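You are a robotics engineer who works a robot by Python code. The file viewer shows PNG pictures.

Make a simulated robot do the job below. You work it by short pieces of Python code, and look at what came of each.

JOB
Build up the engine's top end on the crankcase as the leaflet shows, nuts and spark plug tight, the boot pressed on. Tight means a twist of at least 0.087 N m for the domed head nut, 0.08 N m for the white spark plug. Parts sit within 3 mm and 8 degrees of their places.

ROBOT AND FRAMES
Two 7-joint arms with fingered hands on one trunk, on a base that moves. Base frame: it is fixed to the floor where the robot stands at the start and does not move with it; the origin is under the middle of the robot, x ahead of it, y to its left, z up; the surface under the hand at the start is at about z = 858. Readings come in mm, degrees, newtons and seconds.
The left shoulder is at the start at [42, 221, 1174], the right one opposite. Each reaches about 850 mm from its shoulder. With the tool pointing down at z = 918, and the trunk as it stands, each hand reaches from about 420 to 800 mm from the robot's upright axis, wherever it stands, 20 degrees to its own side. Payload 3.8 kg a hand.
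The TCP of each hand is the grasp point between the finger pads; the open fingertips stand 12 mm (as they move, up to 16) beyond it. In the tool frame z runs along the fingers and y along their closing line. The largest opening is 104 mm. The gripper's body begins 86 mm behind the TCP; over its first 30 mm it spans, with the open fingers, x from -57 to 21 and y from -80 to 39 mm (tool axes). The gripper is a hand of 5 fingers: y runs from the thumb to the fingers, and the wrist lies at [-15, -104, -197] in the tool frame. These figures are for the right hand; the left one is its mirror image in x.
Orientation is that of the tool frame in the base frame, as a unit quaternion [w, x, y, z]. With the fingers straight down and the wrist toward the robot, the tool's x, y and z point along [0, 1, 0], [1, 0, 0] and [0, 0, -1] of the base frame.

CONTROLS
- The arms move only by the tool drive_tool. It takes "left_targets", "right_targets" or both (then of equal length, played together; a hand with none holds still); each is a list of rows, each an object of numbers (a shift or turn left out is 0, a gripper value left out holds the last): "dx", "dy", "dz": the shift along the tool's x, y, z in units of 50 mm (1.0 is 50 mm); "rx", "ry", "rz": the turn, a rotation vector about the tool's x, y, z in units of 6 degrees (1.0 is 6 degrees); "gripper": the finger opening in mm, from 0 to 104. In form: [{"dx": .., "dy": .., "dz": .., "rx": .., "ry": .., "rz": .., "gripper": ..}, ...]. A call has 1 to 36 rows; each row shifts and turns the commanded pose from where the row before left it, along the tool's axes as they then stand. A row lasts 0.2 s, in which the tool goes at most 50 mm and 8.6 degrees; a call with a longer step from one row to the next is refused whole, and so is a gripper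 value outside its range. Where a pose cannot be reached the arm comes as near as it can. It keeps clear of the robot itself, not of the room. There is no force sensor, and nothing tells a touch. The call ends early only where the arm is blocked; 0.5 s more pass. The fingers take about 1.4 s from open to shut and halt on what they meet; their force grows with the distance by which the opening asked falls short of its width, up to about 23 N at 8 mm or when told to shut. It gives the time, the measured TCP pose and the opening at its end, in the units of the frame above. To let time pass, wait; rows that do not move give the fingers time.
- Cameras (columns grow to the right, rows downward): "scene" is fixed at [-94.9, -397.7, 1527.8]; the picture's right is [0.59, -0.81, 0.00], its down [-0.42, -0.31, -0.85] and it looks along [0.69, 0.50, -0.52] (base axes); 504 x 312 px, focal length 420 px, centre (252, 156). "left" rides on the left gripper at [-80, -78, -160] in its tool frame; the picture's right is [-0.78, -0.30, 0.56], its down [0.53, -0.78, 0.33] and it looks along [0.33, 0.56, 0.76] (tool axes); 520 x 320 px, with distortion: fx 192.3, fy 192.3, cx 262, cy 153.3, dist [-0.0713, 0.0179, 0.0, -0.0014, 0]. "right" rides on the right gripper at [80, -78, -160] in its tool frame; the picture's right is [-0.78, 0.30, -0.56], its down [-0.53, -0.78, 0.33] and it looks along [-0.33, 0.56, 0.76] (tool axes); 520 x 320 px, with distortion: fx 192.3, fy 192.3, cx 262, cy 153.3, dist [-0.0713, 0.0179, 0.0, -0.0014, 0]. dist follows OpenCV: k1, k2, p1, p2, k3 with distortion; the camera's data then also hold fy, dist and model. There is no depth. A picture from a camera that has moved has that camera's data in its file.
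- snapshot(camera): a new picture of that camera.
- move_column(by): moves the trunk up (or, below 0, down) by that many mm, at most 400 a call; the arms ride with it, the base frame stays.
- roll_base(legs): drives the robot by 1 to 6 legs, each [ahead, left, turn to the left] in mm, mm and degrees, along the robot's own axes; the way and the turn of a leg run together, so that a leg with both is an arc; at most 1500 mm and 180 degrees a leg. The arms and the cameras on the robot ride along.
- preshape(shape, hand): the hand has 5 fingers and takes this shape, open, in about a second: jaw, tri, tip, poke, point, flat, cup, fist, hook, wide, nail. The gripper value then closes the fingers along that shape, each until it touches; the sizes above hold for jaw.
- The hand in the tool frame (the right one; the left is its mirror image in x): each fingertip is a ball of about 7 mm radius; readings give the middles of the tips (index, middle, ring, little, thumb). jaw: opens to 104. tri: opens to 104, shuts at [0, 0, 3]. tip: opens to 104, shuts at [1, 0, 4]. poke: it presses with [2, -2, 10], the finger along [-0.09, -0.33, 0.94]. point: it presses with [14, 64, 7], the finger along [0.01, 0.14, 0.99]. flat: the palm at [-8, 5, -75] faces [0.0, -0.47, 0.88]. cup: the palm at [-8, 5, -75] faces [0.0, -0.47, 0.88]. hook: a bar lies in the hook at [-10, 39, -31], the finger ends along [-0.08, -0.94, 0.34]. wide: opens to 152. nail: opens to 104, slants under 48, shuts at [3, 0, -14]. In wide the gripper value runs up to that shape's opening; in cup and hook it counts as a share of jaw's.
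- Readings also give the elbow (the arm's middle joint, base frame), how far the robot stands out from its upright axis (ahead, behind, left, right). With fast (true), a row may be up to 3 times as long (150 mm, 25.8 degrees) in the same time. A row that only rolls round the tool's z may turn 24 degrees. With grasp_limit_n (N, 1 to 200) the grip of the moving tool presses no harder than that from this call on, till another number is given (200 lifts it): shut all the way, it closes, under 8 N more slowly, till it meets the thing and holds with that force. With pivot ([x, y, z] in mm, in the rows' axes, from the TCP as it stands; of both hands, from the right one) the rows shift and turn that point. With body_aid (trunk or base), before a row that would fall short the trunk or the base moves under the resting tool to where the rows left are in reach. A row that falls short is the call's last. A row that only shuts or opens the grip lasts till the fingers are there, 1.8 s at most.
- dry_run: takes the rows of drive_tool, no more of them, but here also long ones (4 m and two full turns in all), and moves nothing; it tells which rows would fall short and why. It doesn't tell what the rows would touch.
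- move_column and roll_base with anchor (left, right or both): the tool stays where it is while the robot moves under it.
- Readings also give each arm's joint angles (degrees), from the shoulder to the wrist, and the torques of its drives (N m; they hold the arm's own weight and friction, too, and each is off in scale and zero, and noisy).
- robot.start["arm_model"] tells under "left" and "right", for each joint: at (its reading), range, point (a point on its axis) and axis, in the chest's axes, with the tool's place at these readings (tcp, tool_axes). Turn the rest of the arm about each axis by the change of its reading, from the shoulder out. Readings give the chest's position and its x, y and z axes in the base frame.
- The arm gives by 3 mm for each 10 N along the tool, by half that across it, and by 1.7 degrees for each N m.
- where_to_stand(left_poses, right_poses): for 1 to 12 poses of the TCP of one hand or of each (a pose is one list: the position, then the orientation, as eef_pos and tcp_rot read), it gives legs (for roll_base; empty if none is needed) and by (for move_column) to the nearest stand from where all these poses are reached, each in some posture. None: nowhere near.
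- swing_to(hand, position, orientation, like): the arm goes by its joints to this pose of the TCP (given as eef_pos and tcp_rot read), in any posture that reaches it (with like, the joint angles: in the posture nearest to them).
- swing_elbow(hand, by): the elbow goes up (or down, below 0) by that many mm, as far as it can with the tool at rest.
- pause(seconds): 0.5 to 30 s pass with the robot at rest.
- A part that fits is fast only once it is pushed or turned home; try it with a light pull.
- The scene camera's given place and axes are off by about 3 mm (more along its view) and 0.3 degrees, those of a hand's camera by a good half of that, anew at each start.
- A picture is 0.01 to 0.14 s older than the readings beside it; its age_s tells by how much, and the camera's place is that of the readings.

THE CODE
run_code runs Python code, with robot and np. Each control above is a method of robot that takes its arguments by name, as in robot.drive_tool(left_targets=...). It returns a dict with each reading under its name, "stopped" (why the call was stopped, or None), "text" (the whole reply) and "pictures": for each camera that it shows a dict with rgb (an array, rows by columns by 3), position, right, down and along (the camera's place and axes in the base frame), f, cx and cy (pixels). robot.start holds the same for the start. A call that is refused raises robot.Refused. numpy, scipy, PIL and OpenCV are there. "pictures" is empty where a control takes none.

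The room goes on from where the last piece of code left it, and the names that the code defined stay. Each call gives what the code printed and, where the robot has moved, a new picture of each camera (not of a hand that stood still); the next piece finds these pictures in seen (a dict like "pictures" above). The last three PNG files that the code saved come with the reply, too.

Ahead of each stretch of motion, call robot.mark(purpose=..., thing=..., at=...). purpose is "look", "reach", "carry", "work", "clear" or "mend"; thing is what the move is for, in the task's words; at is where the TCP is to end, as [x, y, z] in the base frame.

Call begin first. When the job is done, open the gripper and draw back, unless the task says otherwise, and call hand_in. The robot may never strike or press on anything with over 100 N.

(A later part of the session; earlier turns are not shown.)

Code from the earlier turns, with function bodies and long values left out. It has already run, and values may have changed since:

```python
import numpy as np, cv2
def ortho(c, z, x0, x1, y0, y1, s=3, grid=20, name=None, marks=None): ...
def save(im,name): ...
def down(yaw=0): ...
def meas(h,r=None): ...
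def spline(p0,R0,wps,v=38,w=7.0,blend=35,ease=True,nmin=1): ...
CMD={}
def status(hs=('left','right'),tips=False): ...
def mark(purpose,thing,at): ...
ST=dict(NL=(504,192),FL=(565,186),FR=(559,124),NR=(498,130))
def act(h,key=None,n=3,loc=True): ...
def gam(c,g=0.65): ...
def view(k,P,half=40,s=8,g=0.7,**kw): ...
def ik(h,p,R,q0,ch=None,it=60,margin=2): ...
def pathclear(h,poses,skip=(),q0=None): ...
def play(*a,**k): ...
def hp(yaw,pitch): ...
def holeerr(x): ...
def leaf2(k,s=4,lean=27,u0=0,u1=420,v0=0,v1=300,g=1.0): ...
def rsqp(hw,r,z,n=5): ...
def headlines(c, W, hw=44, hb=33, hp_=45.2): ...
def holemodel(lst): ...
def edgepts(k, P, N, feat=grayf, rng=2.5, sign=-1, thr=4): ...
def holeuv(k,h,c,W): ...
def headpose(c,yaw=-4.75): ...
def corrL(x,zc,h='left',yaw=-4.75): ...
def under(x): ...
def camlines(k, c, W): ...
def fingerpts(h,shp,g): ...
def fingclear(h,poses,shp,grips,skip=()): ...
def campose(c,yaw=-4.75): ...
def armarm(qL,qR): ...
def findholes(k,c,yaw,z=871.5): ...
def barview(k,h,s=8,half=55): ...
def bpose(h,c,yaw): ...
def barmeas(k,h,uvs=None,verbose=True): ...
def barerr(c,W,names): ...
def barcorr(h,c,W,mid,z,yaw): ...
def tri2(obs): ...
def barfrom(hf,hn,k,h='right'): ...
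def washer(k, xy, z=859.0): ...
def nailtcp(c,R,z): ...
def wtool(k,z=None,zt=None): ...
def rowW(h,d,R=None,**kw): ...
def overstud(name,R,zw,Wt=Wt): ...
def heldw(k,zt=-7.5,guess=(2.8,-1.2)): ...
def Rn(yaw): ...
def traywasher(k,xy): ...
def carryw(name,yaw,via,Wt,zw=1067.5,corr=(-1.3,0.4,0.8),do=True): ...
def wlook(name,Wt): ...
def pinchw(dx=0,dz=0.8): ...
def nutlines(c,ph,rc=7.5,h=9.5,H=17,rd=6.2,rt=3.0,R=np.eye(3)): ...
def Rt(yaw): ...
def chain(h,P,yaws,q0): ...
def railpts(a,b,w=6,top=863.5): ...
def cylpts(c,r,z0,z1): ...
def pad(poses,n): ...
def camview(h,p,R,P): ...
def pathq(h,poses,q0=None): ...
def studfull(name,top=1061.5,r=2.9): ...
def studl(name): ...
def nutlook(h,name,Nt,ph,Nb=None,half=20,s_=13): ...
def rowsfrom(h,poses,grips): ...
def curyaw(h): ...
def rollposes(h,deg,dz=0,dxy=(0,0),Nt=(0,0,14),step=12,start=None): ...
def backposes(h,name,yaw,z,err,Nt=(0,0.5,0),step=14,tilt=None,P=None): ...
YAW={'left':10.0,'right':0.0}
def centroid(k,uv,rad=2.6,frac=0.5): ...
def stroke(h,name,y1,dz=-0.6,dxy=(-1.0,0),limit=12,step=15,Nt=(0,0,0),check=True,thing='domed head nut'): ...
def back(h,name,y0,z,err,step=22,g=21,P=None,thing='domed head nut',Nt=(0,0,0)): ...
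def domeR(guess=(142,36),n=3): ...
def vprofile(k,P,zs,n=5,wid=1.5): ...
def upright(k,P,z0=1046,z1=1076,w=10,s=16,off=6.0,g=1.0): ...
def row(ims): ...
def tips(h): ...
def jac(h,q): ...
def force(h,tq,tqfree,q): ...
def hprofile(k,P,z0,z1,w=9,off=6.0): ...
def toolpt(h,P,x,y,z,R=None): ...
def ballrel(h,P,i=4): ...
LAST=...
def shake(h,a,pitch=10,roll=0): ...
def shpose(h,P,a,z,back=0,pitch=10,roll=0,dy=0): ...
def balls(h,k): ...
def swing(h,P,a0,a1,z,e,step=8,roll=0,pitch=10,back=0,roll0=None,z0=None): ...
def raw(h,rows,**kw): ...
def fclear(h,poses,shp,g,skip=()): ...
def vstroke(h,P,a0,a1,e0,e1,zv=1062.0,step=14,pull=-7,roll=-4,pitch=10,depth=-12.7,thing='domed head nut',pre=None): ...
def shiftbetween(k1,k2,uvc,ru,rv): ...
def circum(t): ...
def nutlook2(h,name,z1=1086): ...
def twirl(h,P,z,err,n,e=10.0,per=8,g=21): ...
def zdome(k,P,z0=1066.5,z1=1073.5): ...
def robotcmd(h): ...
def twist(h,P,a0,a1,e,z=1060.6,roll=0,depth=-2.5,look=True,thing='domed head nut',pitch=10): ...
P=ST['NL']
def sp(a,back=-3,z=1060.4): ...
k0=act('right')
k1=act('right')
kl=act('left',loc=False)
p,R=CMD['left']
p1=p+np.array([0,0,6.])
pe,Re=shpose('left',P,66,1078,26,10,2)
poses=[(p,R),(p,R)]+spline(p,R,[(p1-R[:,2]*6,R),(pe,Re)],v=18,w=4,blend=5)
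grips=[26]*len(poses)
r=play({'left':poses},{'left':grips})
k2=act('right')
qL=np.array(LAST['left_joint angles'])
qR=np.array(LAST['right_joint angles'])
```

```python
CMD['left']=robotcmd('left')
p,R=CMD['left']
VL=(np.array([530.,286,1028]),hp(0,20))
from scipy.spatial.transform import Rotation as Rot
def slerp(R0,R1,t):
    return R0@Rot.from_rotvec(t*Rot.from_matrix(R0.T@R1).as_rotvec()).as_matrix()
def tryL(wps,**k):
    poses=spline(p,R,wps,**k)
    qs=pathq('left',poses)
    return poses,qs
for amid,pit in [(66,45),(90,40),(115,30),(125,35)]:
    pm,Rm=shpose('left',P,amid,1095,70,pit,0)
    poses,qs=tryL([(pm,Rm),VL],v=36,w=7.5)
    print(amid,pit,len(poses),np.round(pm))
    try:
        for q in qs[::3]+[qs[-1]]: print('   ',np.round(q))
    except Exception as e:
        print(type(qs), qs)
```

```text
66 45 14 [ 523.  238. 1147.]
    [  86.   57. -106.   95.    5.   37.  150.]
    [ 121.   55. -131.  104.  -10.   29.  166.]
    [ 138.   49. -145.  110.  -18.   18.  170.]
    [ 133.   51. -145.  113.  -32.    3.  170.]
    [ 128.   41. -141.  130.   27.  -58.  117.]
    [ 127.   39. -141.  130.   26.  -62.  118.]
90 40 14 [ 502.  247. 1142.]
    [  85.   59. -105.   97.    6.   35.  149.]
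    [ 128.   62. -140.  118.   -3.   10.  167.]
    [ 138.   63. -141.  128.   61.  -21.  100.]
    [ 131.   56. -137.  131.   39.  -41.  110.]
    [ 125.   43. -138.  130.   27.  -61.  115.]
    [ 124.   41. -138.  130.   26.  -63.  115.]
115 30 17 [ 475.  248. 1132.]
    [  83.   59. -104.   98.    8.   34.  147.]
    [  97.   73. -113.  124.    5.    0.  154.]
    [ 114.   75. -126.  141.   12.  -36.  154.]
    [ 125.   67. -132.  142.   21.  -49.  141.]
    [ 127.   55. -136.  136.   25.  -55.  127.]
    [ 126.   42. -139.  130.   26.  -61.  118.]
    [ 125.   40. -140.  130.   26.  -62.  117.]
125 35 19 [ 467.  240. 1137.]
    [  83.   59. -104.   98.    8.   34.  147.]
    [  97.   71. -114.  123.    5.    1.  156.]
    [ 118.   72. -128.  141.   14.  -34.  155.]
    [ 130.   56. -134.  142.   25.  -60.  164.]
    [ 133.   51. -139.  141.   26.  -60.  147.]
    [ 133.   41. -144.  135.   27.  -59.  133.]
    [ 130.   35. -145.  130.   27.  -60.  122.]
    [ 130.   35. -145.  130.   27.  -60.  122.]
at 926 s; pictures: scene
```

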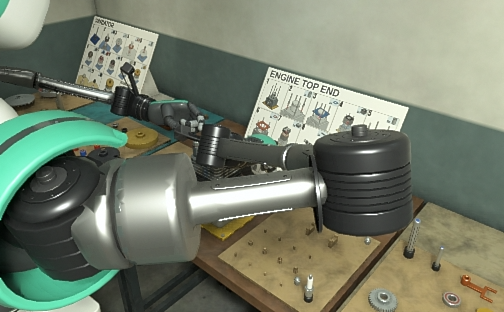

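```python
pm,Rm=shpose('left',P,113,1092,62,28,0)
posesL,qs=tryL([(pm,Rm),VL],v=36,w=7.8)
print(len(posesL),np.round(pm))
for q in qs[::2]+[qs[-1]]: print('   ',np.round(q))
print(pathclear('left',posesL))
print(fclear('left',posesL,'tip',26))
save(ortho(gam(k2,0.8),864,400,720,-240,-20,s=2.5,grid=20),'a.png')
```

```text
17 [ 479.  244. 1123.]
    [  83.   59. -104.   98.    9.   34.  147.]
    [  87.   69. -105.  116.    8.   12.  149.]
    [  96.   75. -112.  130.    8.  -11.  151.]
    [  99.   76. -112.  140.    9.  -36.  153.]
    [ 104.   73. -114.  141.   18.  -45.  139.]
    [ 107.   68. -116.  139.   23.  -51.  126.]
    [ 109.   61. -119.  136.   24.  -58.  116.]
    [ 110.   54. -122.  132.   24.  -64.  108.]
    [ 110.   50. -124.  130.   24.  -68.  103.]
    [ 110.   50. -124.  130.   24.  -68.  103.]
((76.6, 'body', 'sNL', 16, 0.0), array([ 110.,   50., -124.,  130.,   24.,  -68.,  103.]))
[(22.0, 'sNL', [-0.0, -21.0, 3.0]), (25.8, 'sNL', [-1.0, 20.0, 4.0]), (30.4, 'sNL', [-1.0, 20.0, 4.0]), (36.6, 'sNL', [-1.0, 20.0, 4.0]), (44.4, 'sNL', [-1.0, 20.0, 4.0]), (51.2, 'sNL', [-1.0, 20.0, 4.0]), (54.4, 'sNL', [-0.0, -21.0, 3.0]), (54.2, 'sNL', [-0.0, -21.0, 3.0]), (52.8, 'sNL', [-0.0, -21.0, 3.0]), (50.9, 'sNL', [-0.0, -21.0, 3.0]), (51.9, 'sNL', [-0.0, -21.0, 3.0]), (55.6, 'barL', [-0.0, -21.0, 3.0]), (58.8, 'head', [-0.0, -21.0, 3.0]), (61.4, 'head', [-0.0, -21.0, 3.0]), (66.2, 'head', [-0.0, -21.0, 3.0]), (70.6, 'head', [-0.0, -28.0, -12.0]), (71.5, 'head', [-0.0, -33.0, -23.0])]
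at 926 s; pictures: a.png
```

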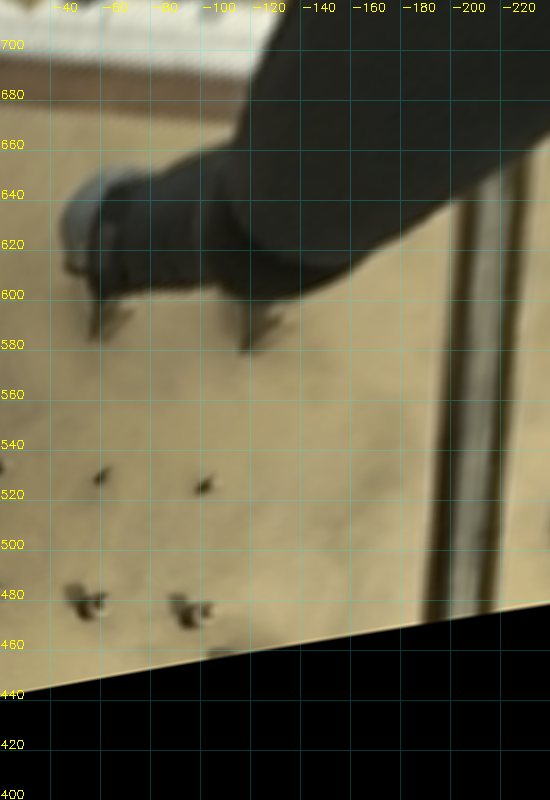

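```python
N4=np.array([645.,-185])
pR,RR=CMD['right']
posesR=spline(pR,RR,[(np.array([625.,-150,960]),hp(0,5)),(np.array([N4[0],N4[1],898.]),down(0))],v=26,w=6)
print(len(posesR), pathclear('right',posesR)); print(min(fclear('right',posesR,'tri',22)))
n=max(len(posesL),len(posesR))
pl,pr=pad(posesL,n),pad(posesR,n)
d=play({'left':pl,'right':pr},{'left':[26]*n,'right':[21]*n},dry=True)
print(d['text'][:600] if isinstance(d,dict) else d)
```

```text
13 ((46.7, 'body', 'nb', 12, 0.0), array([ 100.,   51., -130.,   77., -106.,   25., -136.]))
(36.8, 'nb', [-42.0, 26.0, -48.0])
every row is in reach
left fingertips at the last pose, as now bent (base frame): [[550.0, 286.0, 1031.0], [510.0, 295.0, 1071.0], [504.0, 311.0, 1077.0], [501.0, 322.0, 1083.0], [511.0, 286.0, 1018.0]]
right fingertips at the last pose, as now bent (base frame): [[663.0, -177.0, 892.0], [663.0, -194.0, 893.0], [637.0, -210.0, 951.0], [636.0, -221.0, 957.0], [624.0, -185.0, 893.0]]
None
at 926 s; pictures: scene
```

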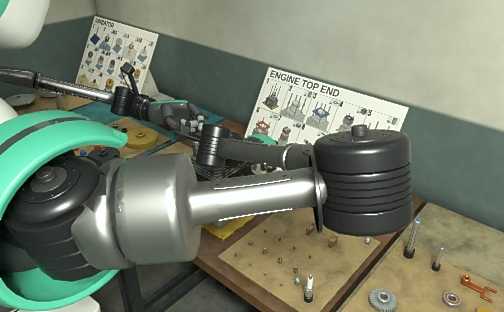

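```python
mark('reach','domed head nut',pr[-1][0])
r=play({'left':pl,'right':pr},{'left':[26]*n,'right':[21]*n})
kr=act('right',loc=False); kl=act('left')
save(view(kr,np.array([*N4,866.]),half=45,s=7),'a.png')
save(ortho(gam(kr,0.7),858,615,675,-215,-155,s=8,grid=10),'b.png')
```

```text
left pos [ 530.8  283.7 1027.6] err [ 0.8 -2.3 -0.4] rot err [-0.09 -0.11  0.07] grip 26.0 tip q [ 103.   52. -116.  130.   23.  -70.   99.]
right pos [ 643.6 -184.9  896.6] err [-1.4  0.1 -1.4] rot err [0.08 0.24 0.  ] grip 23.6 tri q [  94.   54. -121.   78. -109.   29. -138.]
t 931.0 stopped None
   R573 tool [ 643.6 -184.9  896.6] - cmd [-1.4  0.1 -1.4] rot [ 0.31  0.28 -0.21]
L574 n 48 ex [-0.09  1.98 -0.21  0.07  0.01  0.05] sd [0.15 0.16 0.39] med 0.11
   L574 tool [ 530.71  285.68 1027.39] - cmd [ 0.71 -0.32 -0.61] rot [0.13 0.05 0.06]
at 931 s; pictures: scene, right, left, a.png, b.png
```

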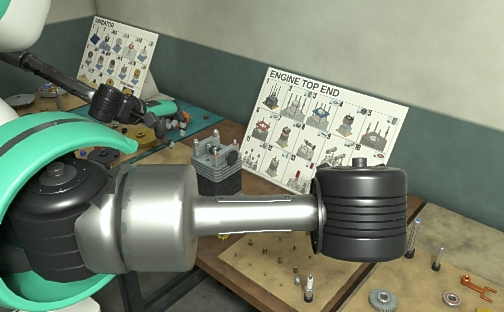

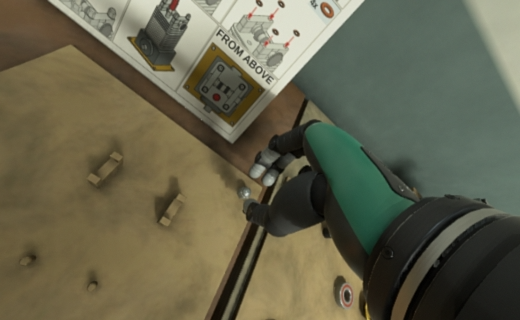

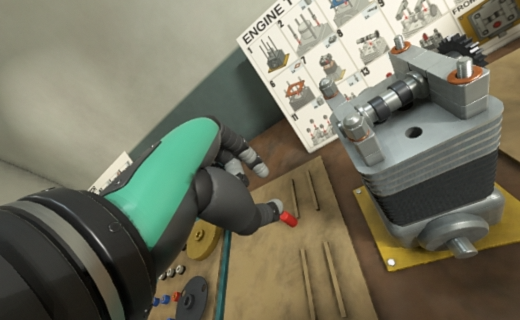

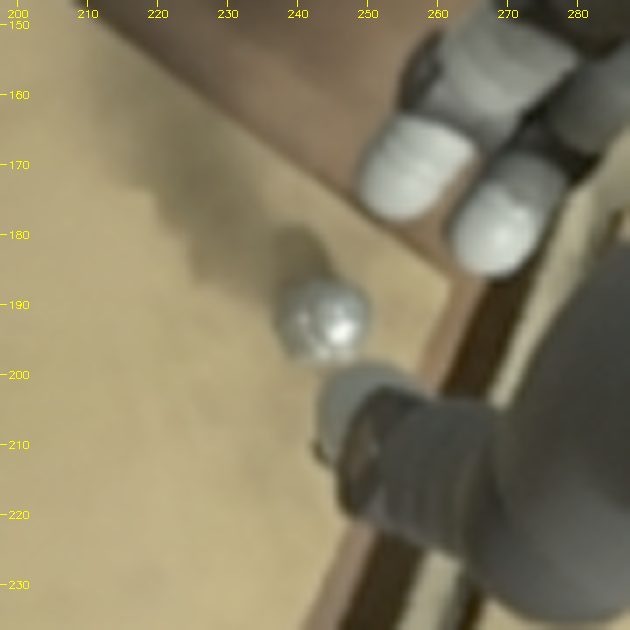

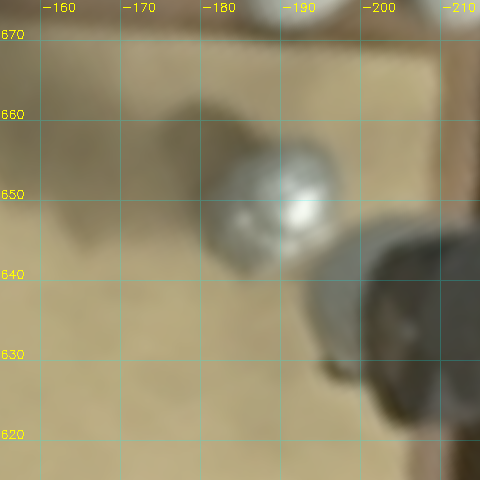

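```python
ims=[]
for c in [(647.0,-186.3),(647.8,-186.6)]:
    ims.append(view(kr,np.array([*c,866.]),half=16,s=14,lines=nutlines(np.array([*c,858.]),0,6.7,9.7,15.5)))
ims.append(view(kr,np.array([*c,866.]),half=16,s=14))
save(row(ims),'a.png')
print(tips('right'))
```

```text
idx [8.0, 18.1, 3.8] th [-0.4, -18.3, 3.5] w 23.6 err [-1.4  0.1 -1.4] tq [-0.22, -0.69, -0.05]
at 931 s; pictures: a.png
```

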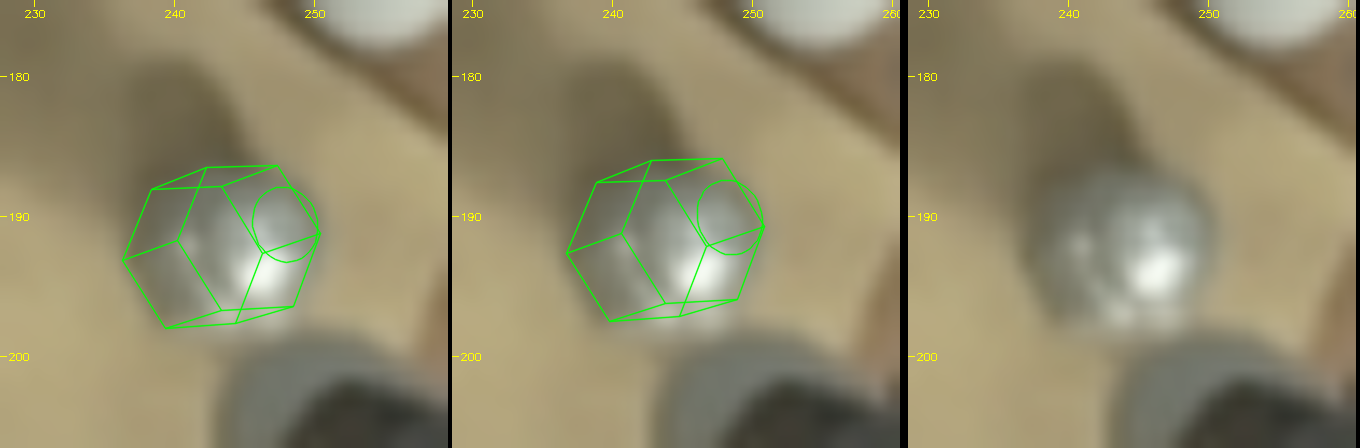

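```python
N4=np.array([646.4,-186.6])
p0,R0=CMD['right']; err=meas('right')[0]-p0
tgt=np.array([*N4,870.6])-err
poses=[(np.array([tgt[0],tgt[1],888.]),down(0)),(np.array([tgt[0],tgt[1],878.]),down(0)),(tgt,down(0))]
mark('reach','domed head nut',tgt+err)
r=play({'right':poses},{'right':[20]*3})
tips('right')
kr=act('right',loc=False)
save(view(kr,np.array([*N4,866.]),half=35,s=8),'a.png')
```

```text
right pos [ 647.3 -186.8  870.8] err [-0.5 -0.1 -1.2] rot err [0.08 0.24 0.  ] grip 17.6 tri q [  91.   52. -121.   74. -109.   26. -138.]
t 932.1 stopped None
   R575 tool [ 647.3 -186.8  870.8] - cmd [-0.5 -0.1 -1.2] rot [ 0.34  0.15 -0.14]
at 932 s; pictures: scene, right, a.png
```

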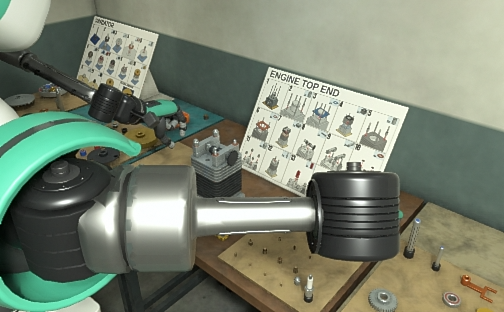

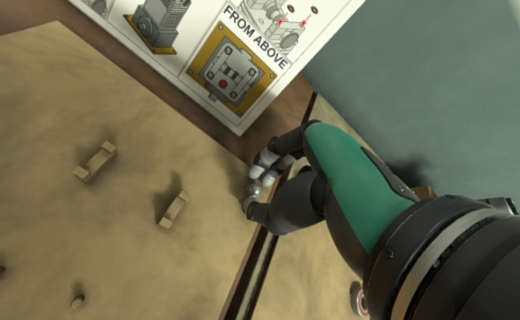

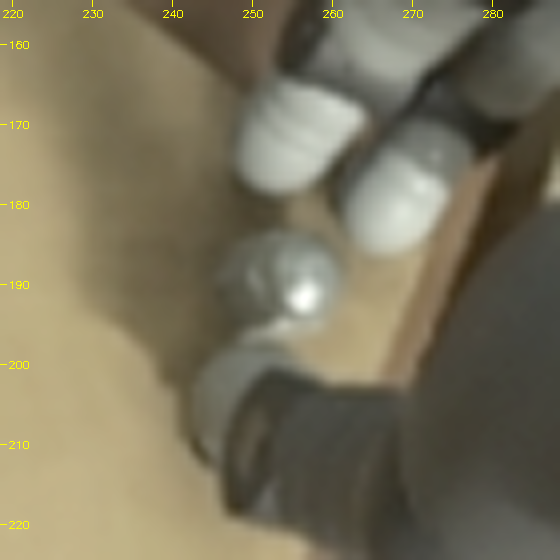

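```python
p0,R0=CMD['right']
poses=[(p0,R0)]*4
mark('reach','domed head nut',meas('right')[0])
r=play({'right':poses},{'right':[0]*4},grasp_limit_n=5)
print(LAST['right_fingertips'])
poses=[(p0+np.array([0,0,z]),R0) for z in (6,14,26)]
mark('carry','domed head nut',poses[-1][0])
r=play({'right':poses},{'right':[0]*3})
print(LAST['right_fingertips'])
kr=act('right',loc=False)
p,R=meas('right')
save(view(kr,p+R[:,2]*6,half=30,s=9),'a.png')
```

```text
right pos [ 647.4 -186.8  870.9] err [-0.4 -0.1 -1.1] rot err [0.08 0.24 0.  ] grip 3.4 tri q [  91.   52. -121.   74. -109.   26. -138.]
t 933.8 stopped None
[[8.9, 7.5, 5.7], [-8.5, 8.0, 3.8], [-24.6, -6.4, -61.3], [-35.7, -7.0, -66.3], [-0.4, -10.9, 3.0]]
right pos [ 644.2 -188.   896.6] err [-3.6 -1.3 -1.4] rot err [ 0.08  0.24 -0.16] grip 2.2 tri q [  94.   54. -120.   77. -108.   29. -139.]
t 934.8 stopped None
[[9.3, 7.3, 5.3], [-8.5, 8.0, 3.8], [-23.8, -4.9, -63.7], [-35.7, -7.0, -69.5], [-0.4, -10.9, 3.0]]
   R576 tool [ 644.2 -188.   896.6] - cmd [-3.6 -1.3 -1.4] rot [ 0.2   0.18 -0.09]
at 935 s; pictures: scene, right, a.png
```

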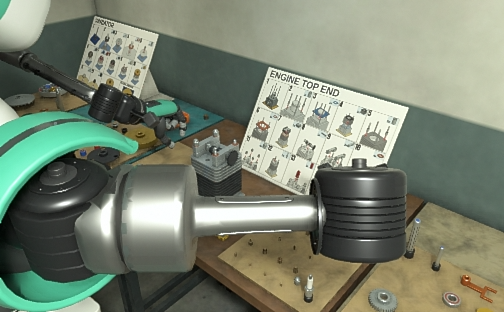

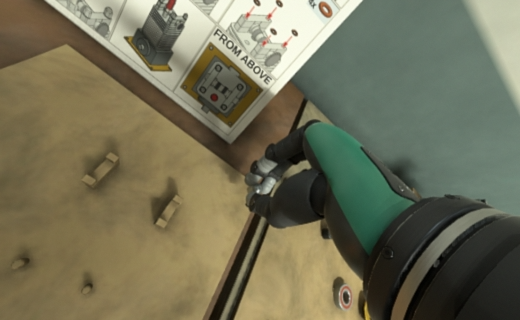

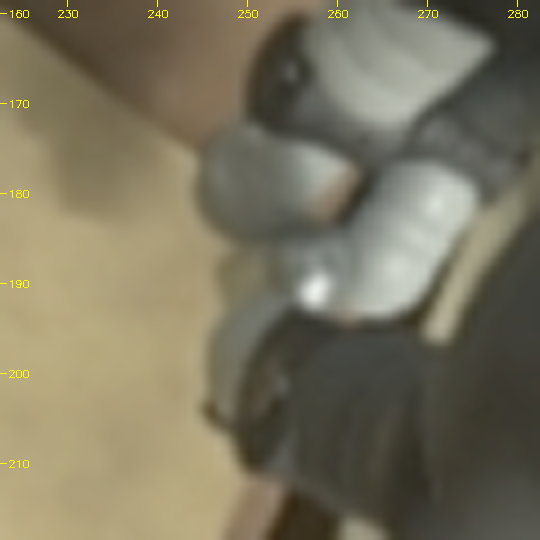

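```python
PF=ST['FR']
qL=np.array(LAST['left_joint angles'])
print(circum(LAST['right_fingertips']))
p0,R0=CMD['right']
for y0 in (50,70):
    poses=spline(p0,R0,[(np.array([630,-150,1000.]),down(0.2*y0)),(np.array([580,40,1115.]),down(0.75*y0)),(np.array([PF[0],PF[1]-5,1100.]),down(y0)),(np.array([PF[0],PF[1],1081.]),down(y0))],v=36,w=7)
    qs=pathq('right',poses)
    print(y0,len(poses)); 
    for q in qs[::3]+[qs[-1]]: print('  ',np.round(q), np.round(armarm(qL,q),0) if np.isscalar(armarm(qL,q)) else armarm(qL,q))
    print(pathclear('right',poses)[0], min(fclear('right',poses[:-3],'tri',5)))
    q=qs[-1]
    for y in range(y0,-300,-20):
        out=ik('right',np.array([PF[0],PF[1],1068.]),down(y),q)
        q=out[0] if isinstance(out,tuple) else out
        print('    yaw',y,np.round(q), out[1:] if isinstance(out,tuple) else '', armarm(qL,q))
```

```text
[0.12 0.51]
50 14
   [  96.   55. -120.   79. -107.   31. -142.] 311
   [ 106.   60. -117.   91.  -99.   40. -154.] 266
   [ 111.   57. -113.   98.  -93.   46. -160.] 204
   [ 114.   49. -109.  100.  -86.   49. -165.] 163
   [ 100.   41.  -94.   99.  -90.   53. -170.] 105
   [  99.   41.  -95.   99.  -91.   52. -170.] 96
(62.2, 'body', 'nb', 0, 0.0) (41.8, 'nb', [-42.0, 25.0, -36.0])
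    yaw 50 [  98.   41.  -96.   99.  -92.   51. -169.] (np.float64(1.4249299755063841e-06),) 87
    yaw 30 [ 102.   39. -100.  105. -108.   55. -137.] (np.float64(4.038490702396802e-06),) 65
    yaw 10 [ 104.   35. -101.  106. -117.   67. -111.] (np.float64(0.00023494348799712065),) 65
    yaw -10 [ 104.   29. -101.  104. -119.   80.  -91.] (np.float64(2.1317598594733225e-05),) 79
    yaw -30 [ 104.   22. -101.   98. -116.   92.  -74.] (np.float64(2.1398522703755413e-06),) 67
    yaw -50 [ 102.   15. -100.   89. -112.  103.  -59.] (np.float64(0.0003108978637735222),) 72
    yaw -70 [ 100.    9.  -99.   77. -107.  112.  -46.] (np.float64(0.0004321009871334866),) 73
    yaw -90 [ 105.    1. -107.   64.  -91.  112.  -33.] (np.float64(3.80742562252564e-06),) 69
    yaw -110 [ 108.   -7. -119.   49.  -71.  112.  -23.] (np.float64(2.1600579541236127e-05),) 70
    yaw -130 [ 109.  -17. -145.   32.  -40.  113.  -17.] (np.float64(0.0014250200941969653),) 78
    yaw -150 [ 108.  -15. -145.   31.  -30.  113.    0.] (np.float64(0.05107283185748102),) 89
    yaw -170 [ 106.  -12. -145.   27.  -21.  113.   18.] (np.float64(0.053983584960330344),) 90
    yaw -190 [ 103.  -11. -145.   21.  -12.  113.   35.] (np.float64(0.015121543211163307),) 87
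    yaw -210 [ 109.   -3. -143.   36.   -6.  100.   53.] (np.float64(2.0022468972514074e-05),) 88
    yaw -230 [ 116.    5. -143.   53.   -2.   83.   67.] (np.float64(0.0009672643424869512),) 91
    yaw -250 [ 122.   12. -144.   67.    1.   66.   82.] (np.float64(0.0009276086742463877),) 95
    yaw -270 [ 127.   17. -144.   80.   -2.   48.   99.] (np.float64(5.712988474594733e-06),) 100
    yaw -290 [ 132.   21. -145.   91.  -11.   32.  123.] (np.float64(7.425674490044958e-05),) 106
70 14
   [  96.   55. -120.   79. -106.   31. -143.] 311
   [ 106.   60. -116.   89.  -93.   39. -164.] 270
   [ 114.   57. -117.   97.  -87.   43. -170.] 214
   [ 116.   52. -111.  102.  -85.   48. -170.] 172
   [ 115.   47. -111.  104.  -88.   43. -170.] 130
   [ 113.   44. -111.  104.  -89.   41. -170.] 103
(62.6, 'body', 'nb', 0, 0.0) (42.2, 'nb', [-42.0, 25.0, -36.0])
    yaw 70 [ 103.   44. -101.  105.  -97.   46. -170.] (np.float64(0.3554410154181693),) 85
    yaw 50 [ 102.   41. -100.   99.  -90.   49. -169.] (np.float64(3.707652449588559e-05),) 87
    yaw 30 [ 106.   39. -104.  105. -106.   53. -136.] (np.float64(6.850135535106013e-06),) 65
    yaw 10 [ 108.   34. -105.  106. -115.   64. -110.] (np.float64(0.0002783814460704462),) 65
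    yaw -10 [ 108.   28. -105.  104. -116.   77.  -89.] (np.float64(2.2682426747570675e-05),) 79
    yaw -30 [ 107.   21. -105.   98. -113.   89.  -73.] (np.float64(2.0883630505851454e-06),) 67
    yaw -50 [ 106.   14. -104.   89. -108.  100.  -58.] (np.float64(0.0003551551966459943),) 72
    yaw -70 [ 104.    8. -103.   77. -102.  109.  -45.] (np.float64(0.00044853554179669547),) 73
    yaw -90 [ 108.    0. -112.   64.  -86.  110.  -33.] (np.float64(3.872660741105509e-06),) 69
    yaw -110 [ 109.   -7. -121.   49.  -70.  112.  -23.] (np.float64(1.0344341022215772e-05),) 70
    yaw -130 [ 109.  -17. -145.   32.  -40.  113.  -17.] (np.float64(0.00142502009419669),) 78
    yaw -150 [ 108.  -15. -145.   31.  -30.  113.    0.] (np.float64(0.051072831857479205),) 89
    yaw -170 [ 106.  -12. -145.   27.  -21.  113.   18.] (np.float64(0.05398358496033177),) 90
    yaw -190 [ 103.  -11. -145.   21.  -12.  113.   35.] (np.float64(0.015121543211162367),) 87
    yaw -210 [ 109.   -3. -143.   36.   -6.  100.   53.] (np.float64(2.0022468973867355e-05),) 88
    yaw -230 [ 116.    5. -143.   53.   -2.   83.   67.] (np.float64(0.0009672643424868103),) 91
    yaw -250 [ 122.   12. -144.   67.    1.   66.   82.] (np.float64(0.0009276086742471542),) 95
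    yaw -270 [ 127.   17. -144.   80.   -2.   48.   99.] (np.float64(5.712988474586667e-06),) 100
    yaw -290 [ 132.   21. -145.   91.  -11.   32.  123.] (np.float64(7.425674489862602e-05),) 106
at 935 s; pictures: none, as the robot has not moved
```

```python
y0=45
poses=spline(p0,R0,[(np.array([630,-150,1000.]),down(0.2*y0)),(np.array([580,40,1112.]),down(0.75*y0)),(np.array([PF[0],PF[1]-4,1100.]),down(y0)),(np.array([PF[0],PF[1],1083.]),down(y0))],v=34,w=7)
d=play({'right':poses},{'right':[0]*len(poses)},dry=True)
mark('carry','domed head nut',poses[-1][0])
r=play({'right':poses},{'right':[0]*len(poses)})
YAW['right']=y0
print(LAST['right_fingertips'])
out=nutlook2('right','FR')
print(out)
```

```text
every row is in reach
right fingertips at the last pose, as now bent (base frame): [[558.0, 135.0, 1076.0], [571.0, 123.0, 1077.0], [573.0, 102.0, 1145.0], [580.0, 93.0, 1150.0], [551.0, 116.0, 1078.0]]
right pos [ 558.   122.1 1081.5] err [-0.19 -1.39 -1.5 ] rot err [-0.02  0.26 -0.03] grip 2.1 tri q [ 109.   39. -107.  101.  -90.   46. -161.]
t 938.2 stopped None
[[9.3, 7.3, 5.3], [-8.5, 8.0, 3.8], [-23.8, -4.9, -63.7], [-35.7, -7.0, -69.5], [-0.4, -10.9, 3.0]]
R577 n 35 ex [ 1.45  0.46 -0.03  0.01  0.12 -0.01] sd [0.24 0.2  0.26] med 0.12
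   R577 tool [ 559.45  122.56 1081.47] - cmd [ 1.26 -0.94 -1.53] rot [ 0.06  0.47 -0.22]
L578 n 43 ex [-0.04  1.99 -0.14  0.07  0.01  0.06] sd [0.16 0.17 0.4 ] med 0.12
   L578 tool [ 530.76  285.49 1027.46] - cmd [ 0.76 -0.51 -0.54] rot [0.12 0.06 0.07]
circ [0.1 1.1] nut [ 560.   123.4 1068.2] off [ 1.9 -0.1] [[9.3, 7.3, 5.3], [-8.5, 8.0, 3.8]] [-0.4, -10.9, 3.0]
('R577', 'L578')
at 938 s; pictures: scene, right, a.png
```

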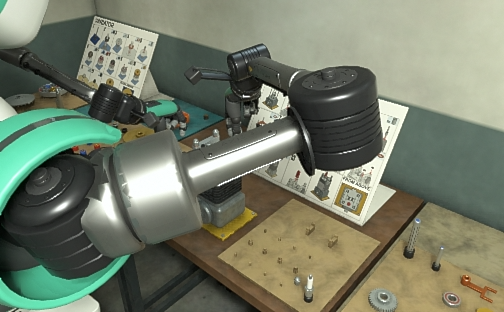

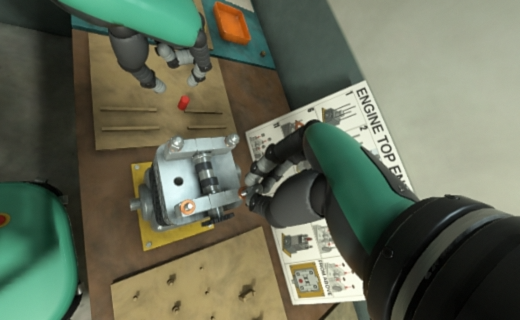

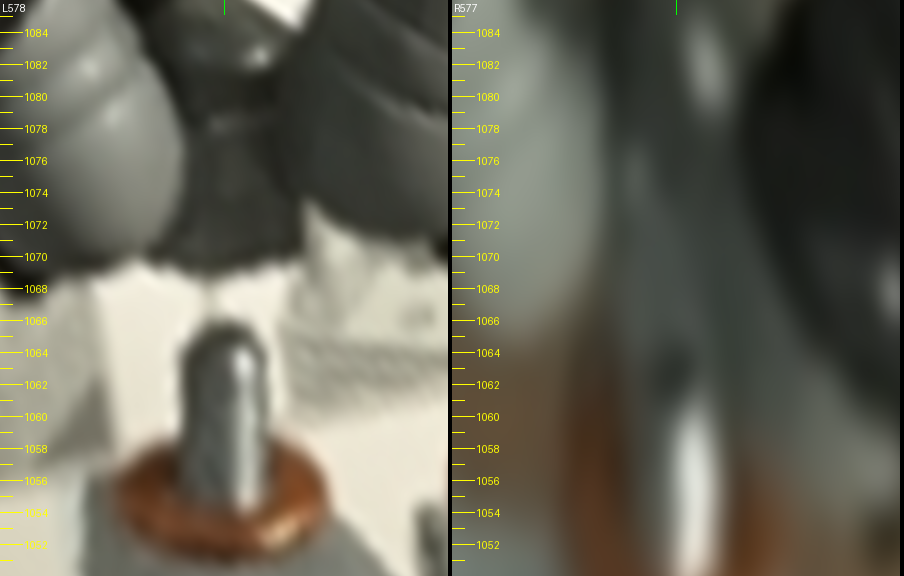

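```python
p0,R0=CMD['right']
c=np.array([-1.7,0.1,0])
poses=[(p0+c+np.array([0,0,z]),R0) for z in (-2,-5.5,-9)]
mark('carry','domed head nut',poses[-1][0])
r=play({'right':poses},{'right':[0]*3})
out=nutlook2('right','FR',z1=1080)
```

```text
right pos [ 556.8  123.2 1073.1] err [ 0.31 -0.39 -0.9 ] rot err [-0.12  0.3  -0.18] grip 2.1 tri q [ 109.   40. -108.  101.  -91.   45. -160.]
t 939.1 stopped None
R579 n 33 ex [ 1.13 -0.2  -0.9   0.07  0.13 -0.01] sd [0.21 0.18 0.23] med 0.10
   R579 tool [ 557.93  123.   1072.2 ] - cmd [ 1.44 -0.59 -1.8 ] rot [ 0.19  0.5  -0.24]
L580 n 41 ex [-0.09  1.77 -0.11  0.08  0.02  0.07] sd [0.17 0.17 0.41] med 0.13
   L580 tool [ 530.81  285.67 1027.39] - cmd [ 0.81 -0.33 -0.61] rot [0.11 0.07 0.1 ]
circ [0.1 1.1] nut [ 558.5  123.9 1058.9] off [0.3 0.4] [[9.3, 7.3, 5.3], [-8.5, 8.0, 3.8]] [-0.4, -10.9, 3.0]
at 939 s; pictures: scene, right, a.png
```

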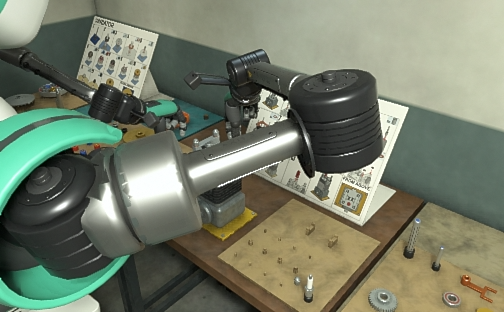

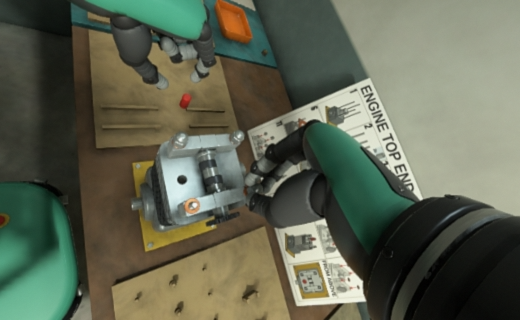

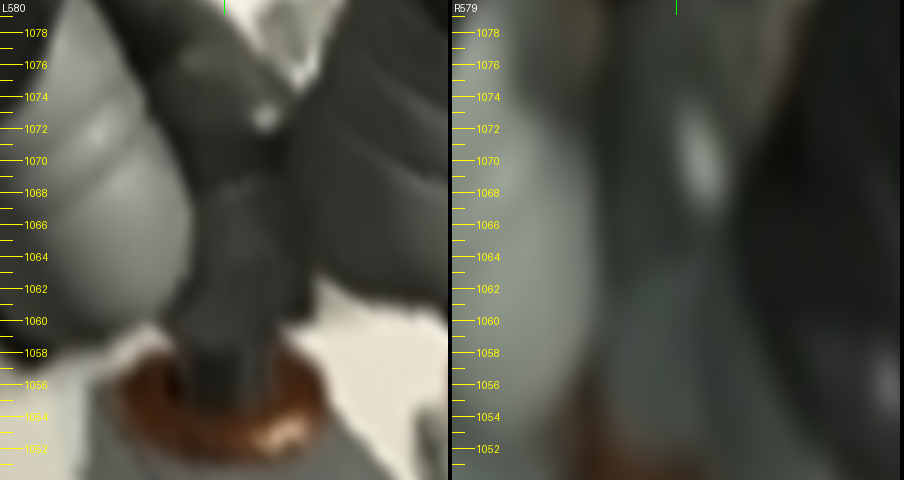

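```python
pp=rollposes('right',-140,dz=-2.5,dxy=(0,0),Nt=(0,1,14),step=12)
print(len(pp), np.round(pp[0][0],1), np.round(pp[-1][0],1))
print(np.round(pp[-1][1],2)); print(np.round(down(-95),2))
rows=rowsfrom('right',pp,[0]*len(pp))
print(rows[:3])
d=robot.dry_run(right_targets=rows); print(d['text'][:200])
```

```text
13 [ 556.4  123.7 1073.9] [ 557.3  125.3 1071.5]
[[ 1.   -0.09  0.  ]
 [-0.09 -1.    0.  ]
 [ 0.    0.   -1.  ]]
[[ 1.   -0.09  0.  ]
 [-0.09 -1.    0.  ]
 [ 0.    0.   -1.  ]]
[{'dx': 0.002032701563655717, 'dy': 0.00010356503407992266, 'dz': 0.002083333333334849, 'rz': 0.972222222222222, 'gripper': 0.0}, {'dx': 0.004044351446641282, 'dy': 0.0004131875646883106, 'dz': 0.0041666666666651505, 'rz': 1.9444444444444438, 'gripper': 0.0}, {'dx': 0.004044351446640839, 'dy': 0.0004131875646888408, 'dz': 0.0041666666666651505, 'rz': 1.944444444444444, 'gripper': 0.0}]
every row is in reach
right fingertips at the last pose, as now bent (base frame): [[566.0, 116.0, 1065.0], [548.0, 118.0, 1066.0], [534.0, 133.0, 1134.0], [523.0, 136.0, 1139.0], [559.0, 136.0, 1067.
at 939 s; pictures: scene
```

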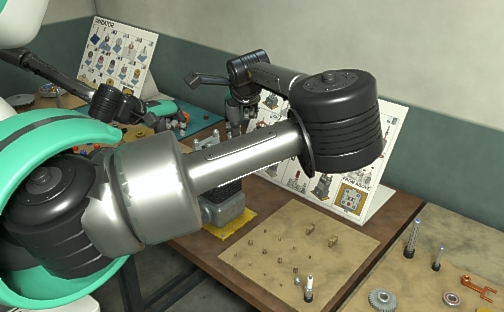

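```python
mark('work','domed head nut',pp[-1][0])
r=raw('right',rows,grasp_limit_n=6)
YAW['right']=-95
print(CMD['right'][0])
out=nutlook2('right','FR',z1=1080)
```

```text
[ 557.28  125.3  1071.5 ]
R581 n 48 ex [ 0.93 -0.37 -0.77 -0.09  0.04  0.02] sd [0.16 0.16 0.18] med 0.13
   R581 tool [ 559.33  125.53 1069.93] - cmd [ 2.05  0.23 -1.57] rot [-0.32  0.18 -0.57]
L582 n 42 ex [-0.02  2.05 -0.26  0.07  0.01  0.05] sd [0.14 0.15 0.38] med 0.12
   L582 tool [ 530.68  285.65 1027.44] - cmd [ 0.68 -0.35 -0.56] rot [0.12 0.04 0.07]
circ [-0.8  1.7] nut [ 558.4  123.8 1056.6] off [0.2 0.3] [[8.9, 6.8, 3.2], [-9.0, 8.7, 4.9]] [-1.1, -10.1, 2.2]
at 942 s; pictures: scene, right, a.png
```

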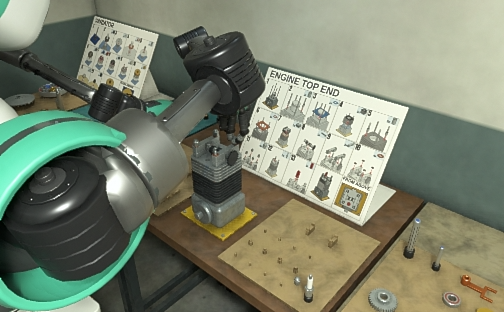

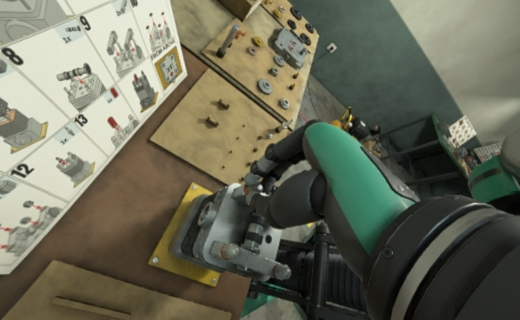

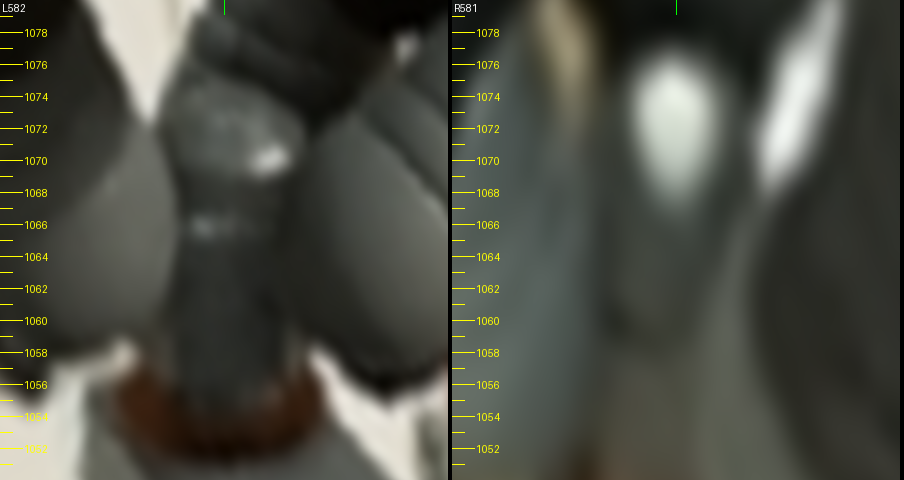

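```python
eF=np.array([1.4,-0.6,-1.6])
r=back('right','FR',45,1067.5,eF,step=23)
kl=act('left'); kr=act('right')
save(row([upright(kl,PF,1046,1080,g=0.7),upright('L574',ST['FL'],1046,1080,g=0.7)]),'a.png')
print(LAST['right_fingertips'],YAW)
```

```text
back [ 557.6  125.3 1065.4] err [ 0.8  1.2 -2.1] q [ 110.   39. -110.  101.  -90.   43. -160.] t 945.5
L583 n 37 ex [-0.1   1.84 -0.08  0.07  0.01  0.05] sd [0.16 0.17 0.4 ] med 0.17
   L583 tool [ 530.9   285.64 1027.52] - cmd [ 0.9  -0.36 -0.48] rot [0.11 0.06 0.08]
R584 n 34 ex [ 0.83 -1.09  0.04 -0.02  0.1  -0.01] sd [0.2  0.17 0.22] med 0.13
   R584 tool [ 558.43  124.21 1065.44] - cmd [ 1.64  0.11 -2.06] rot [ 0.08  0.54 -0.16]
[[8.7, 18.0, 4.4], [-8.7, 17.9, 3.5], [-24.9, -7.5, -55.2], [-36.8, -7.5, -62.7], [-0.1, -18.7, 2.7]] {'left': -48, 'right': 45}
at 945 s; pictures: scene, right, a.png
```

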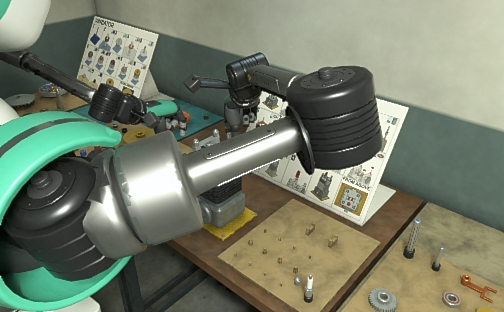

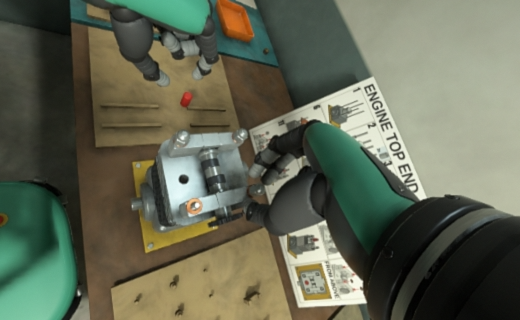

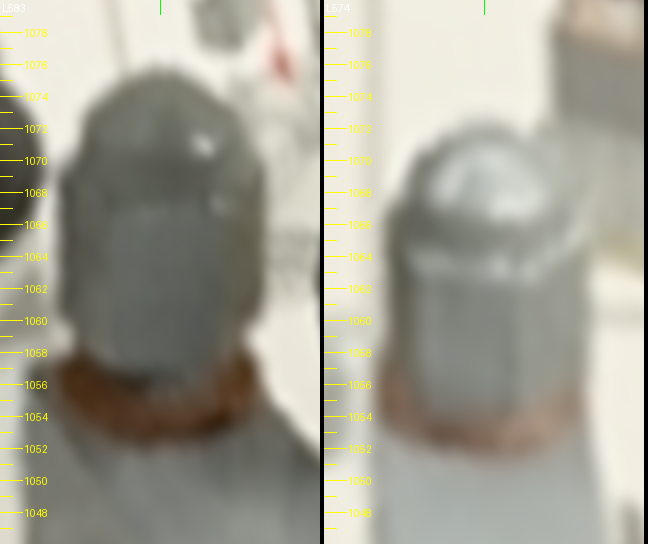

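```python
for deg in (-150,-175,-210,-330):
    pp=rollposes('right',deg,dz=0,dxy=(-0.3,-0.5),Nt=(0,0,14),step=17)
    rows=rowsfrom('right',pp,[0]*len(pp))
    d=robot.dry_run(right_targets=rows); print(deg,len(rows),d['text'][:420].replace('\n',' | '))
```

```text
-150 10 every row is in reach | right fingertips at the last pose, as now bent (base frame): [[561.0, 104.0, 1061.0], [544.0, 108.0, 1062.0], [535.0, 137.0, 1121.0], [524.0, 141.0, 1128.0], [562.0, 142.0, 1062.0]]
-175 12 every row is in reach | right fingertips at the last pose, as now bent (base frame): [[552.0, 104.0, 1061.0], [539.0, 115.0, 1062.0], [543.0, 145.0, 1120.0], [535.0, 153.0, 1128.0], [569.0, 138.0, 1062.0]]
-210 14 right hand would fall short: row 13, 14 (row 13: joint 3, 6 at its end (1 is at the shoulder); short by 4.0 mm and 15.0 degrees; no clear posture reaches the last pose from here; it does with the base 100.0 mm ahead and 0.0 to the left; it does with the tool turned by [4.0, -15.0, 0.0] degrees about the base axes; with body_aid the robot looks for a place from which the rows are in reach) | right fingertips at the last
-330 21 right hand would fall short: row 12, 13, 14, 15 (row 12: joint 3, 6 at its end (1 is at the shoulder); short by 2.0 mm and 6.0 degrees; another posture of the arm reaches the last pose; with body_aid the robot looks for a place from which the rows are in reach) | right fingertips at the last pose, as now bent (base frame): [[553.0, 144.0, 1061.0], [570.0, 139.0, 1061.0], [580.0, 111.0, 1120.0], [590.0, 107.0, 1127.0],
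at 945 s; pictures: scene
```

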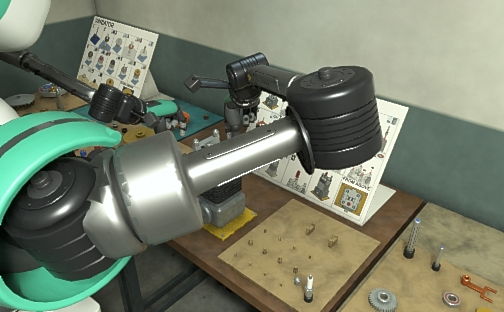

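```python
r=stroke('right','FR',-130,dz=0,dxy=(-0.5,-0.9),limit=11,step=17)
status(); print(LAST['right_fingertips'])
kr0=act('right')
eF=np.array([1.5,-0.3,-1.9])
r=back('right','FR',45,1066.3,eF,step=23)
kl2=act('left'); kr=act('right')
save(row([upright(kl,PF,1046,1080,g=0.7),upright(kl2,PF,1046,1080,g=0.7)]),'a.png')
```

```text
stroke end err [ 2.   2.2 -3.1] q [ 106.  -14. -133.   33.  -52.  115.  -14.] tips [[8.5, 2.0, 2.1], [-10.0, -0.5, 1.3]] [-2.6, -6.1, 1.6] tq [-0.99, 2.08, 0.13] t 949.6
left pos [ 529.7  284.6 1027.9] err [-0.3 -1.4 -0.1] rot err [-0.17 -0.03  0.05] grip 25.9 tip q [ 103.   52. -116.  130.   22.  -70.   99.]
right pos [ 558.3  125.4 1064.4] err [ 2.01  2.21 -3.1 ] rot err [-0.36  0.01 -0.24] grip 0.3 tri q [ 106.  -14. -133.   33.  -52.  115.  -14.]
t 949.6 stopped None
[[8.5, 2.0, 2.1], [-10.0, -0.5, 1.3], [-26.0, -4.3, -65.7], [-35.8, -4.3, -71.5], [-2.6, -6.1, 1.6]]
R585 n 27 ex [ 1.06 -0.72 -0.21  0.06  0.1   0.07] sd [0.22 0.22 0.2 ] med 0.21
   R585 tool [ 559.36  124.68 1064.19] - cmd [ 3.07  1.48 -3.31] rot [-0.54  0.06 -0.31]
back [ 557.2  123.7 1065.5] err [ 0.5 -0.1 -0.8] q [ 112.   38. -114.  101.  -88.   41. -160.] t 953.0
L586 n 37 ex [ 0.32  1.59  0.71  0.06 -0.01  0.07] sd [0.17 0.17 0.4 ] med 0.14
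   L586 tool [ 530.62  285.79 1027.31] - cmd [ 0.62 -0.21 -0.69] rot [0.1  0.03 0.1 ]
R587 n 34 ex [ 1.24 -0.55 -0.93 -0.04  0.13  0.01] sd [0.21 0.17 0.22] med 0.12
   R587 tool [ 558.44  123.15 1064.57] - cmd [ 1.75 -0.64 -1.73] rot [ 0.16  0.54 -0.02]
at 953 s; pictures: scene, a.png
```

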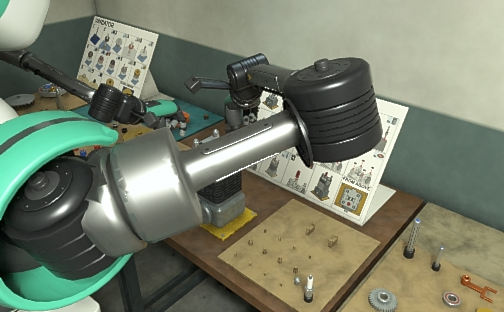

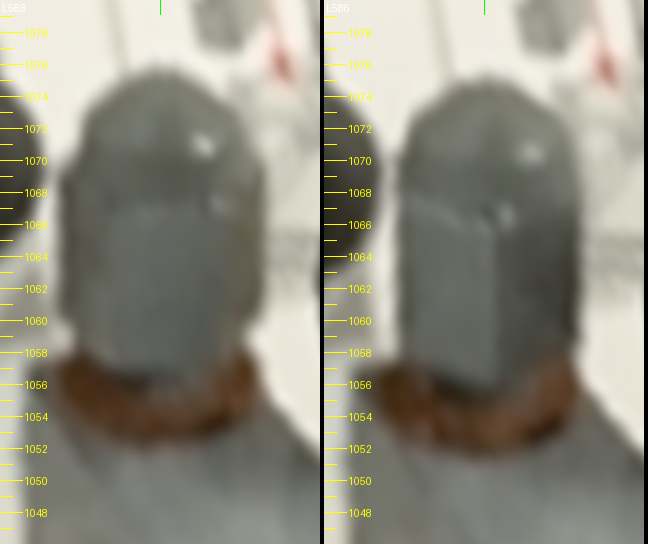

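```python
eF=np.array([1.7,-0.6,-1.7])
for i in range(4):
    r=stroke('right','FR',-130,dz=0.8,dxy=(-1.2,-1.2),limit=10,step=17)
    if LAST['stopped']: break
    r=back('right','FR',45,1066.8,eF,step=23)
    if LAST['stopped']: break
kl3=act('left'); kr=act('right')
save(row([upright(kl2,PF,1046,1080,g=0.7),upright(kl3,PF,1046,1080,g=0.7),upright(kl3,ST['FL'],1046,1080,g=0.7)]),'a.png')
```

```text
stroke end err [ 3.9  2.8 -3. ] q [ 106.  -14. -132.   34.  -53.  115.  -13.] tips [[6.9, -3.5, 2.3], [-10.1, -0.6, 0.7]] [-3.3, -5.8, 1.8] tq [-0.03, 3.49, -0.03] t 957.3
back [ 556.3  124.  1065.1] err [-0.2 -0.1 -1.7] q [ 112.   38. -113.  102.  -89.   41. -160.] t 960.6
stroke end err [ 2.8  2.7 -2.3] q [ 106.  -14. -132.   34.  -52.  115.  -13.] tips [[8.4, 1.1, 3.2], [-8.7, 1.6, 3.1]] [-3.1, -6.9, 2.2] tq [-0.48, 2.74, 0.04] t 964.7
back [ 556.5  123.8 1065.9] err [ 0.  -0.3 -0.9] q [ 112.   38. -113.  102.  -89.   41. -159.] t 968.6
stroke end err [ 2.2  2.2 -2.4] q [ 106.  -14. -132.   34.  -52.  115.  -13.] tips [[8.5, 3.5, 3.1], [-8.5, 2.8, 1.5]] [-2.3, -7.7, 2.6] tq [-0.79, 2.24, 0.12] t 972.9
back [ 558.7  123.4 1065. ] err [ 2.2 -0.7 -1.8] q [ 112.   38. -113.  101.  -89.   41. -160.] t 976.8
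stroke end err [ 3.   0.7 -2.8] q [ 106.  -14. -131.   33.  -53.  116.  -13.] tips [[7.7, 1.5, 2.7], [-9.1, 4.5, 3.2]] [-2.2, -8.8, 1.4] tq [-0.49, 2.4, 0.1] t 981.0
back [ 557.3  124.6 1067.3] err [0.8 0.5 0.5] q [ 112.   38. -113.  101.  -88.   42. -160.] t 984.8
L588 n 37 ex [0.43 1.03 0.06 0.05 0.01 0.03] sd [0.16 0.17 0.4 ] med 0.15
   L588 tool [ 531.13  286.13 1027.36] - cmd [ 1.13  0.13 -0.64] rot [0.09 0.06 0.06]
R589 n 33 ex [ 1.07 -0.73 -0.2   0.08  0.09  0.08] sd [0.2  0.17 0.21] med 0.13
   R589 tool [ 558.37  123.87 1067.1 ] - cmd [ 1.88 -0.22  0.3 ] rot [0.14 0.55 0.01]
at 985 s; pictures: scene, a.png
```

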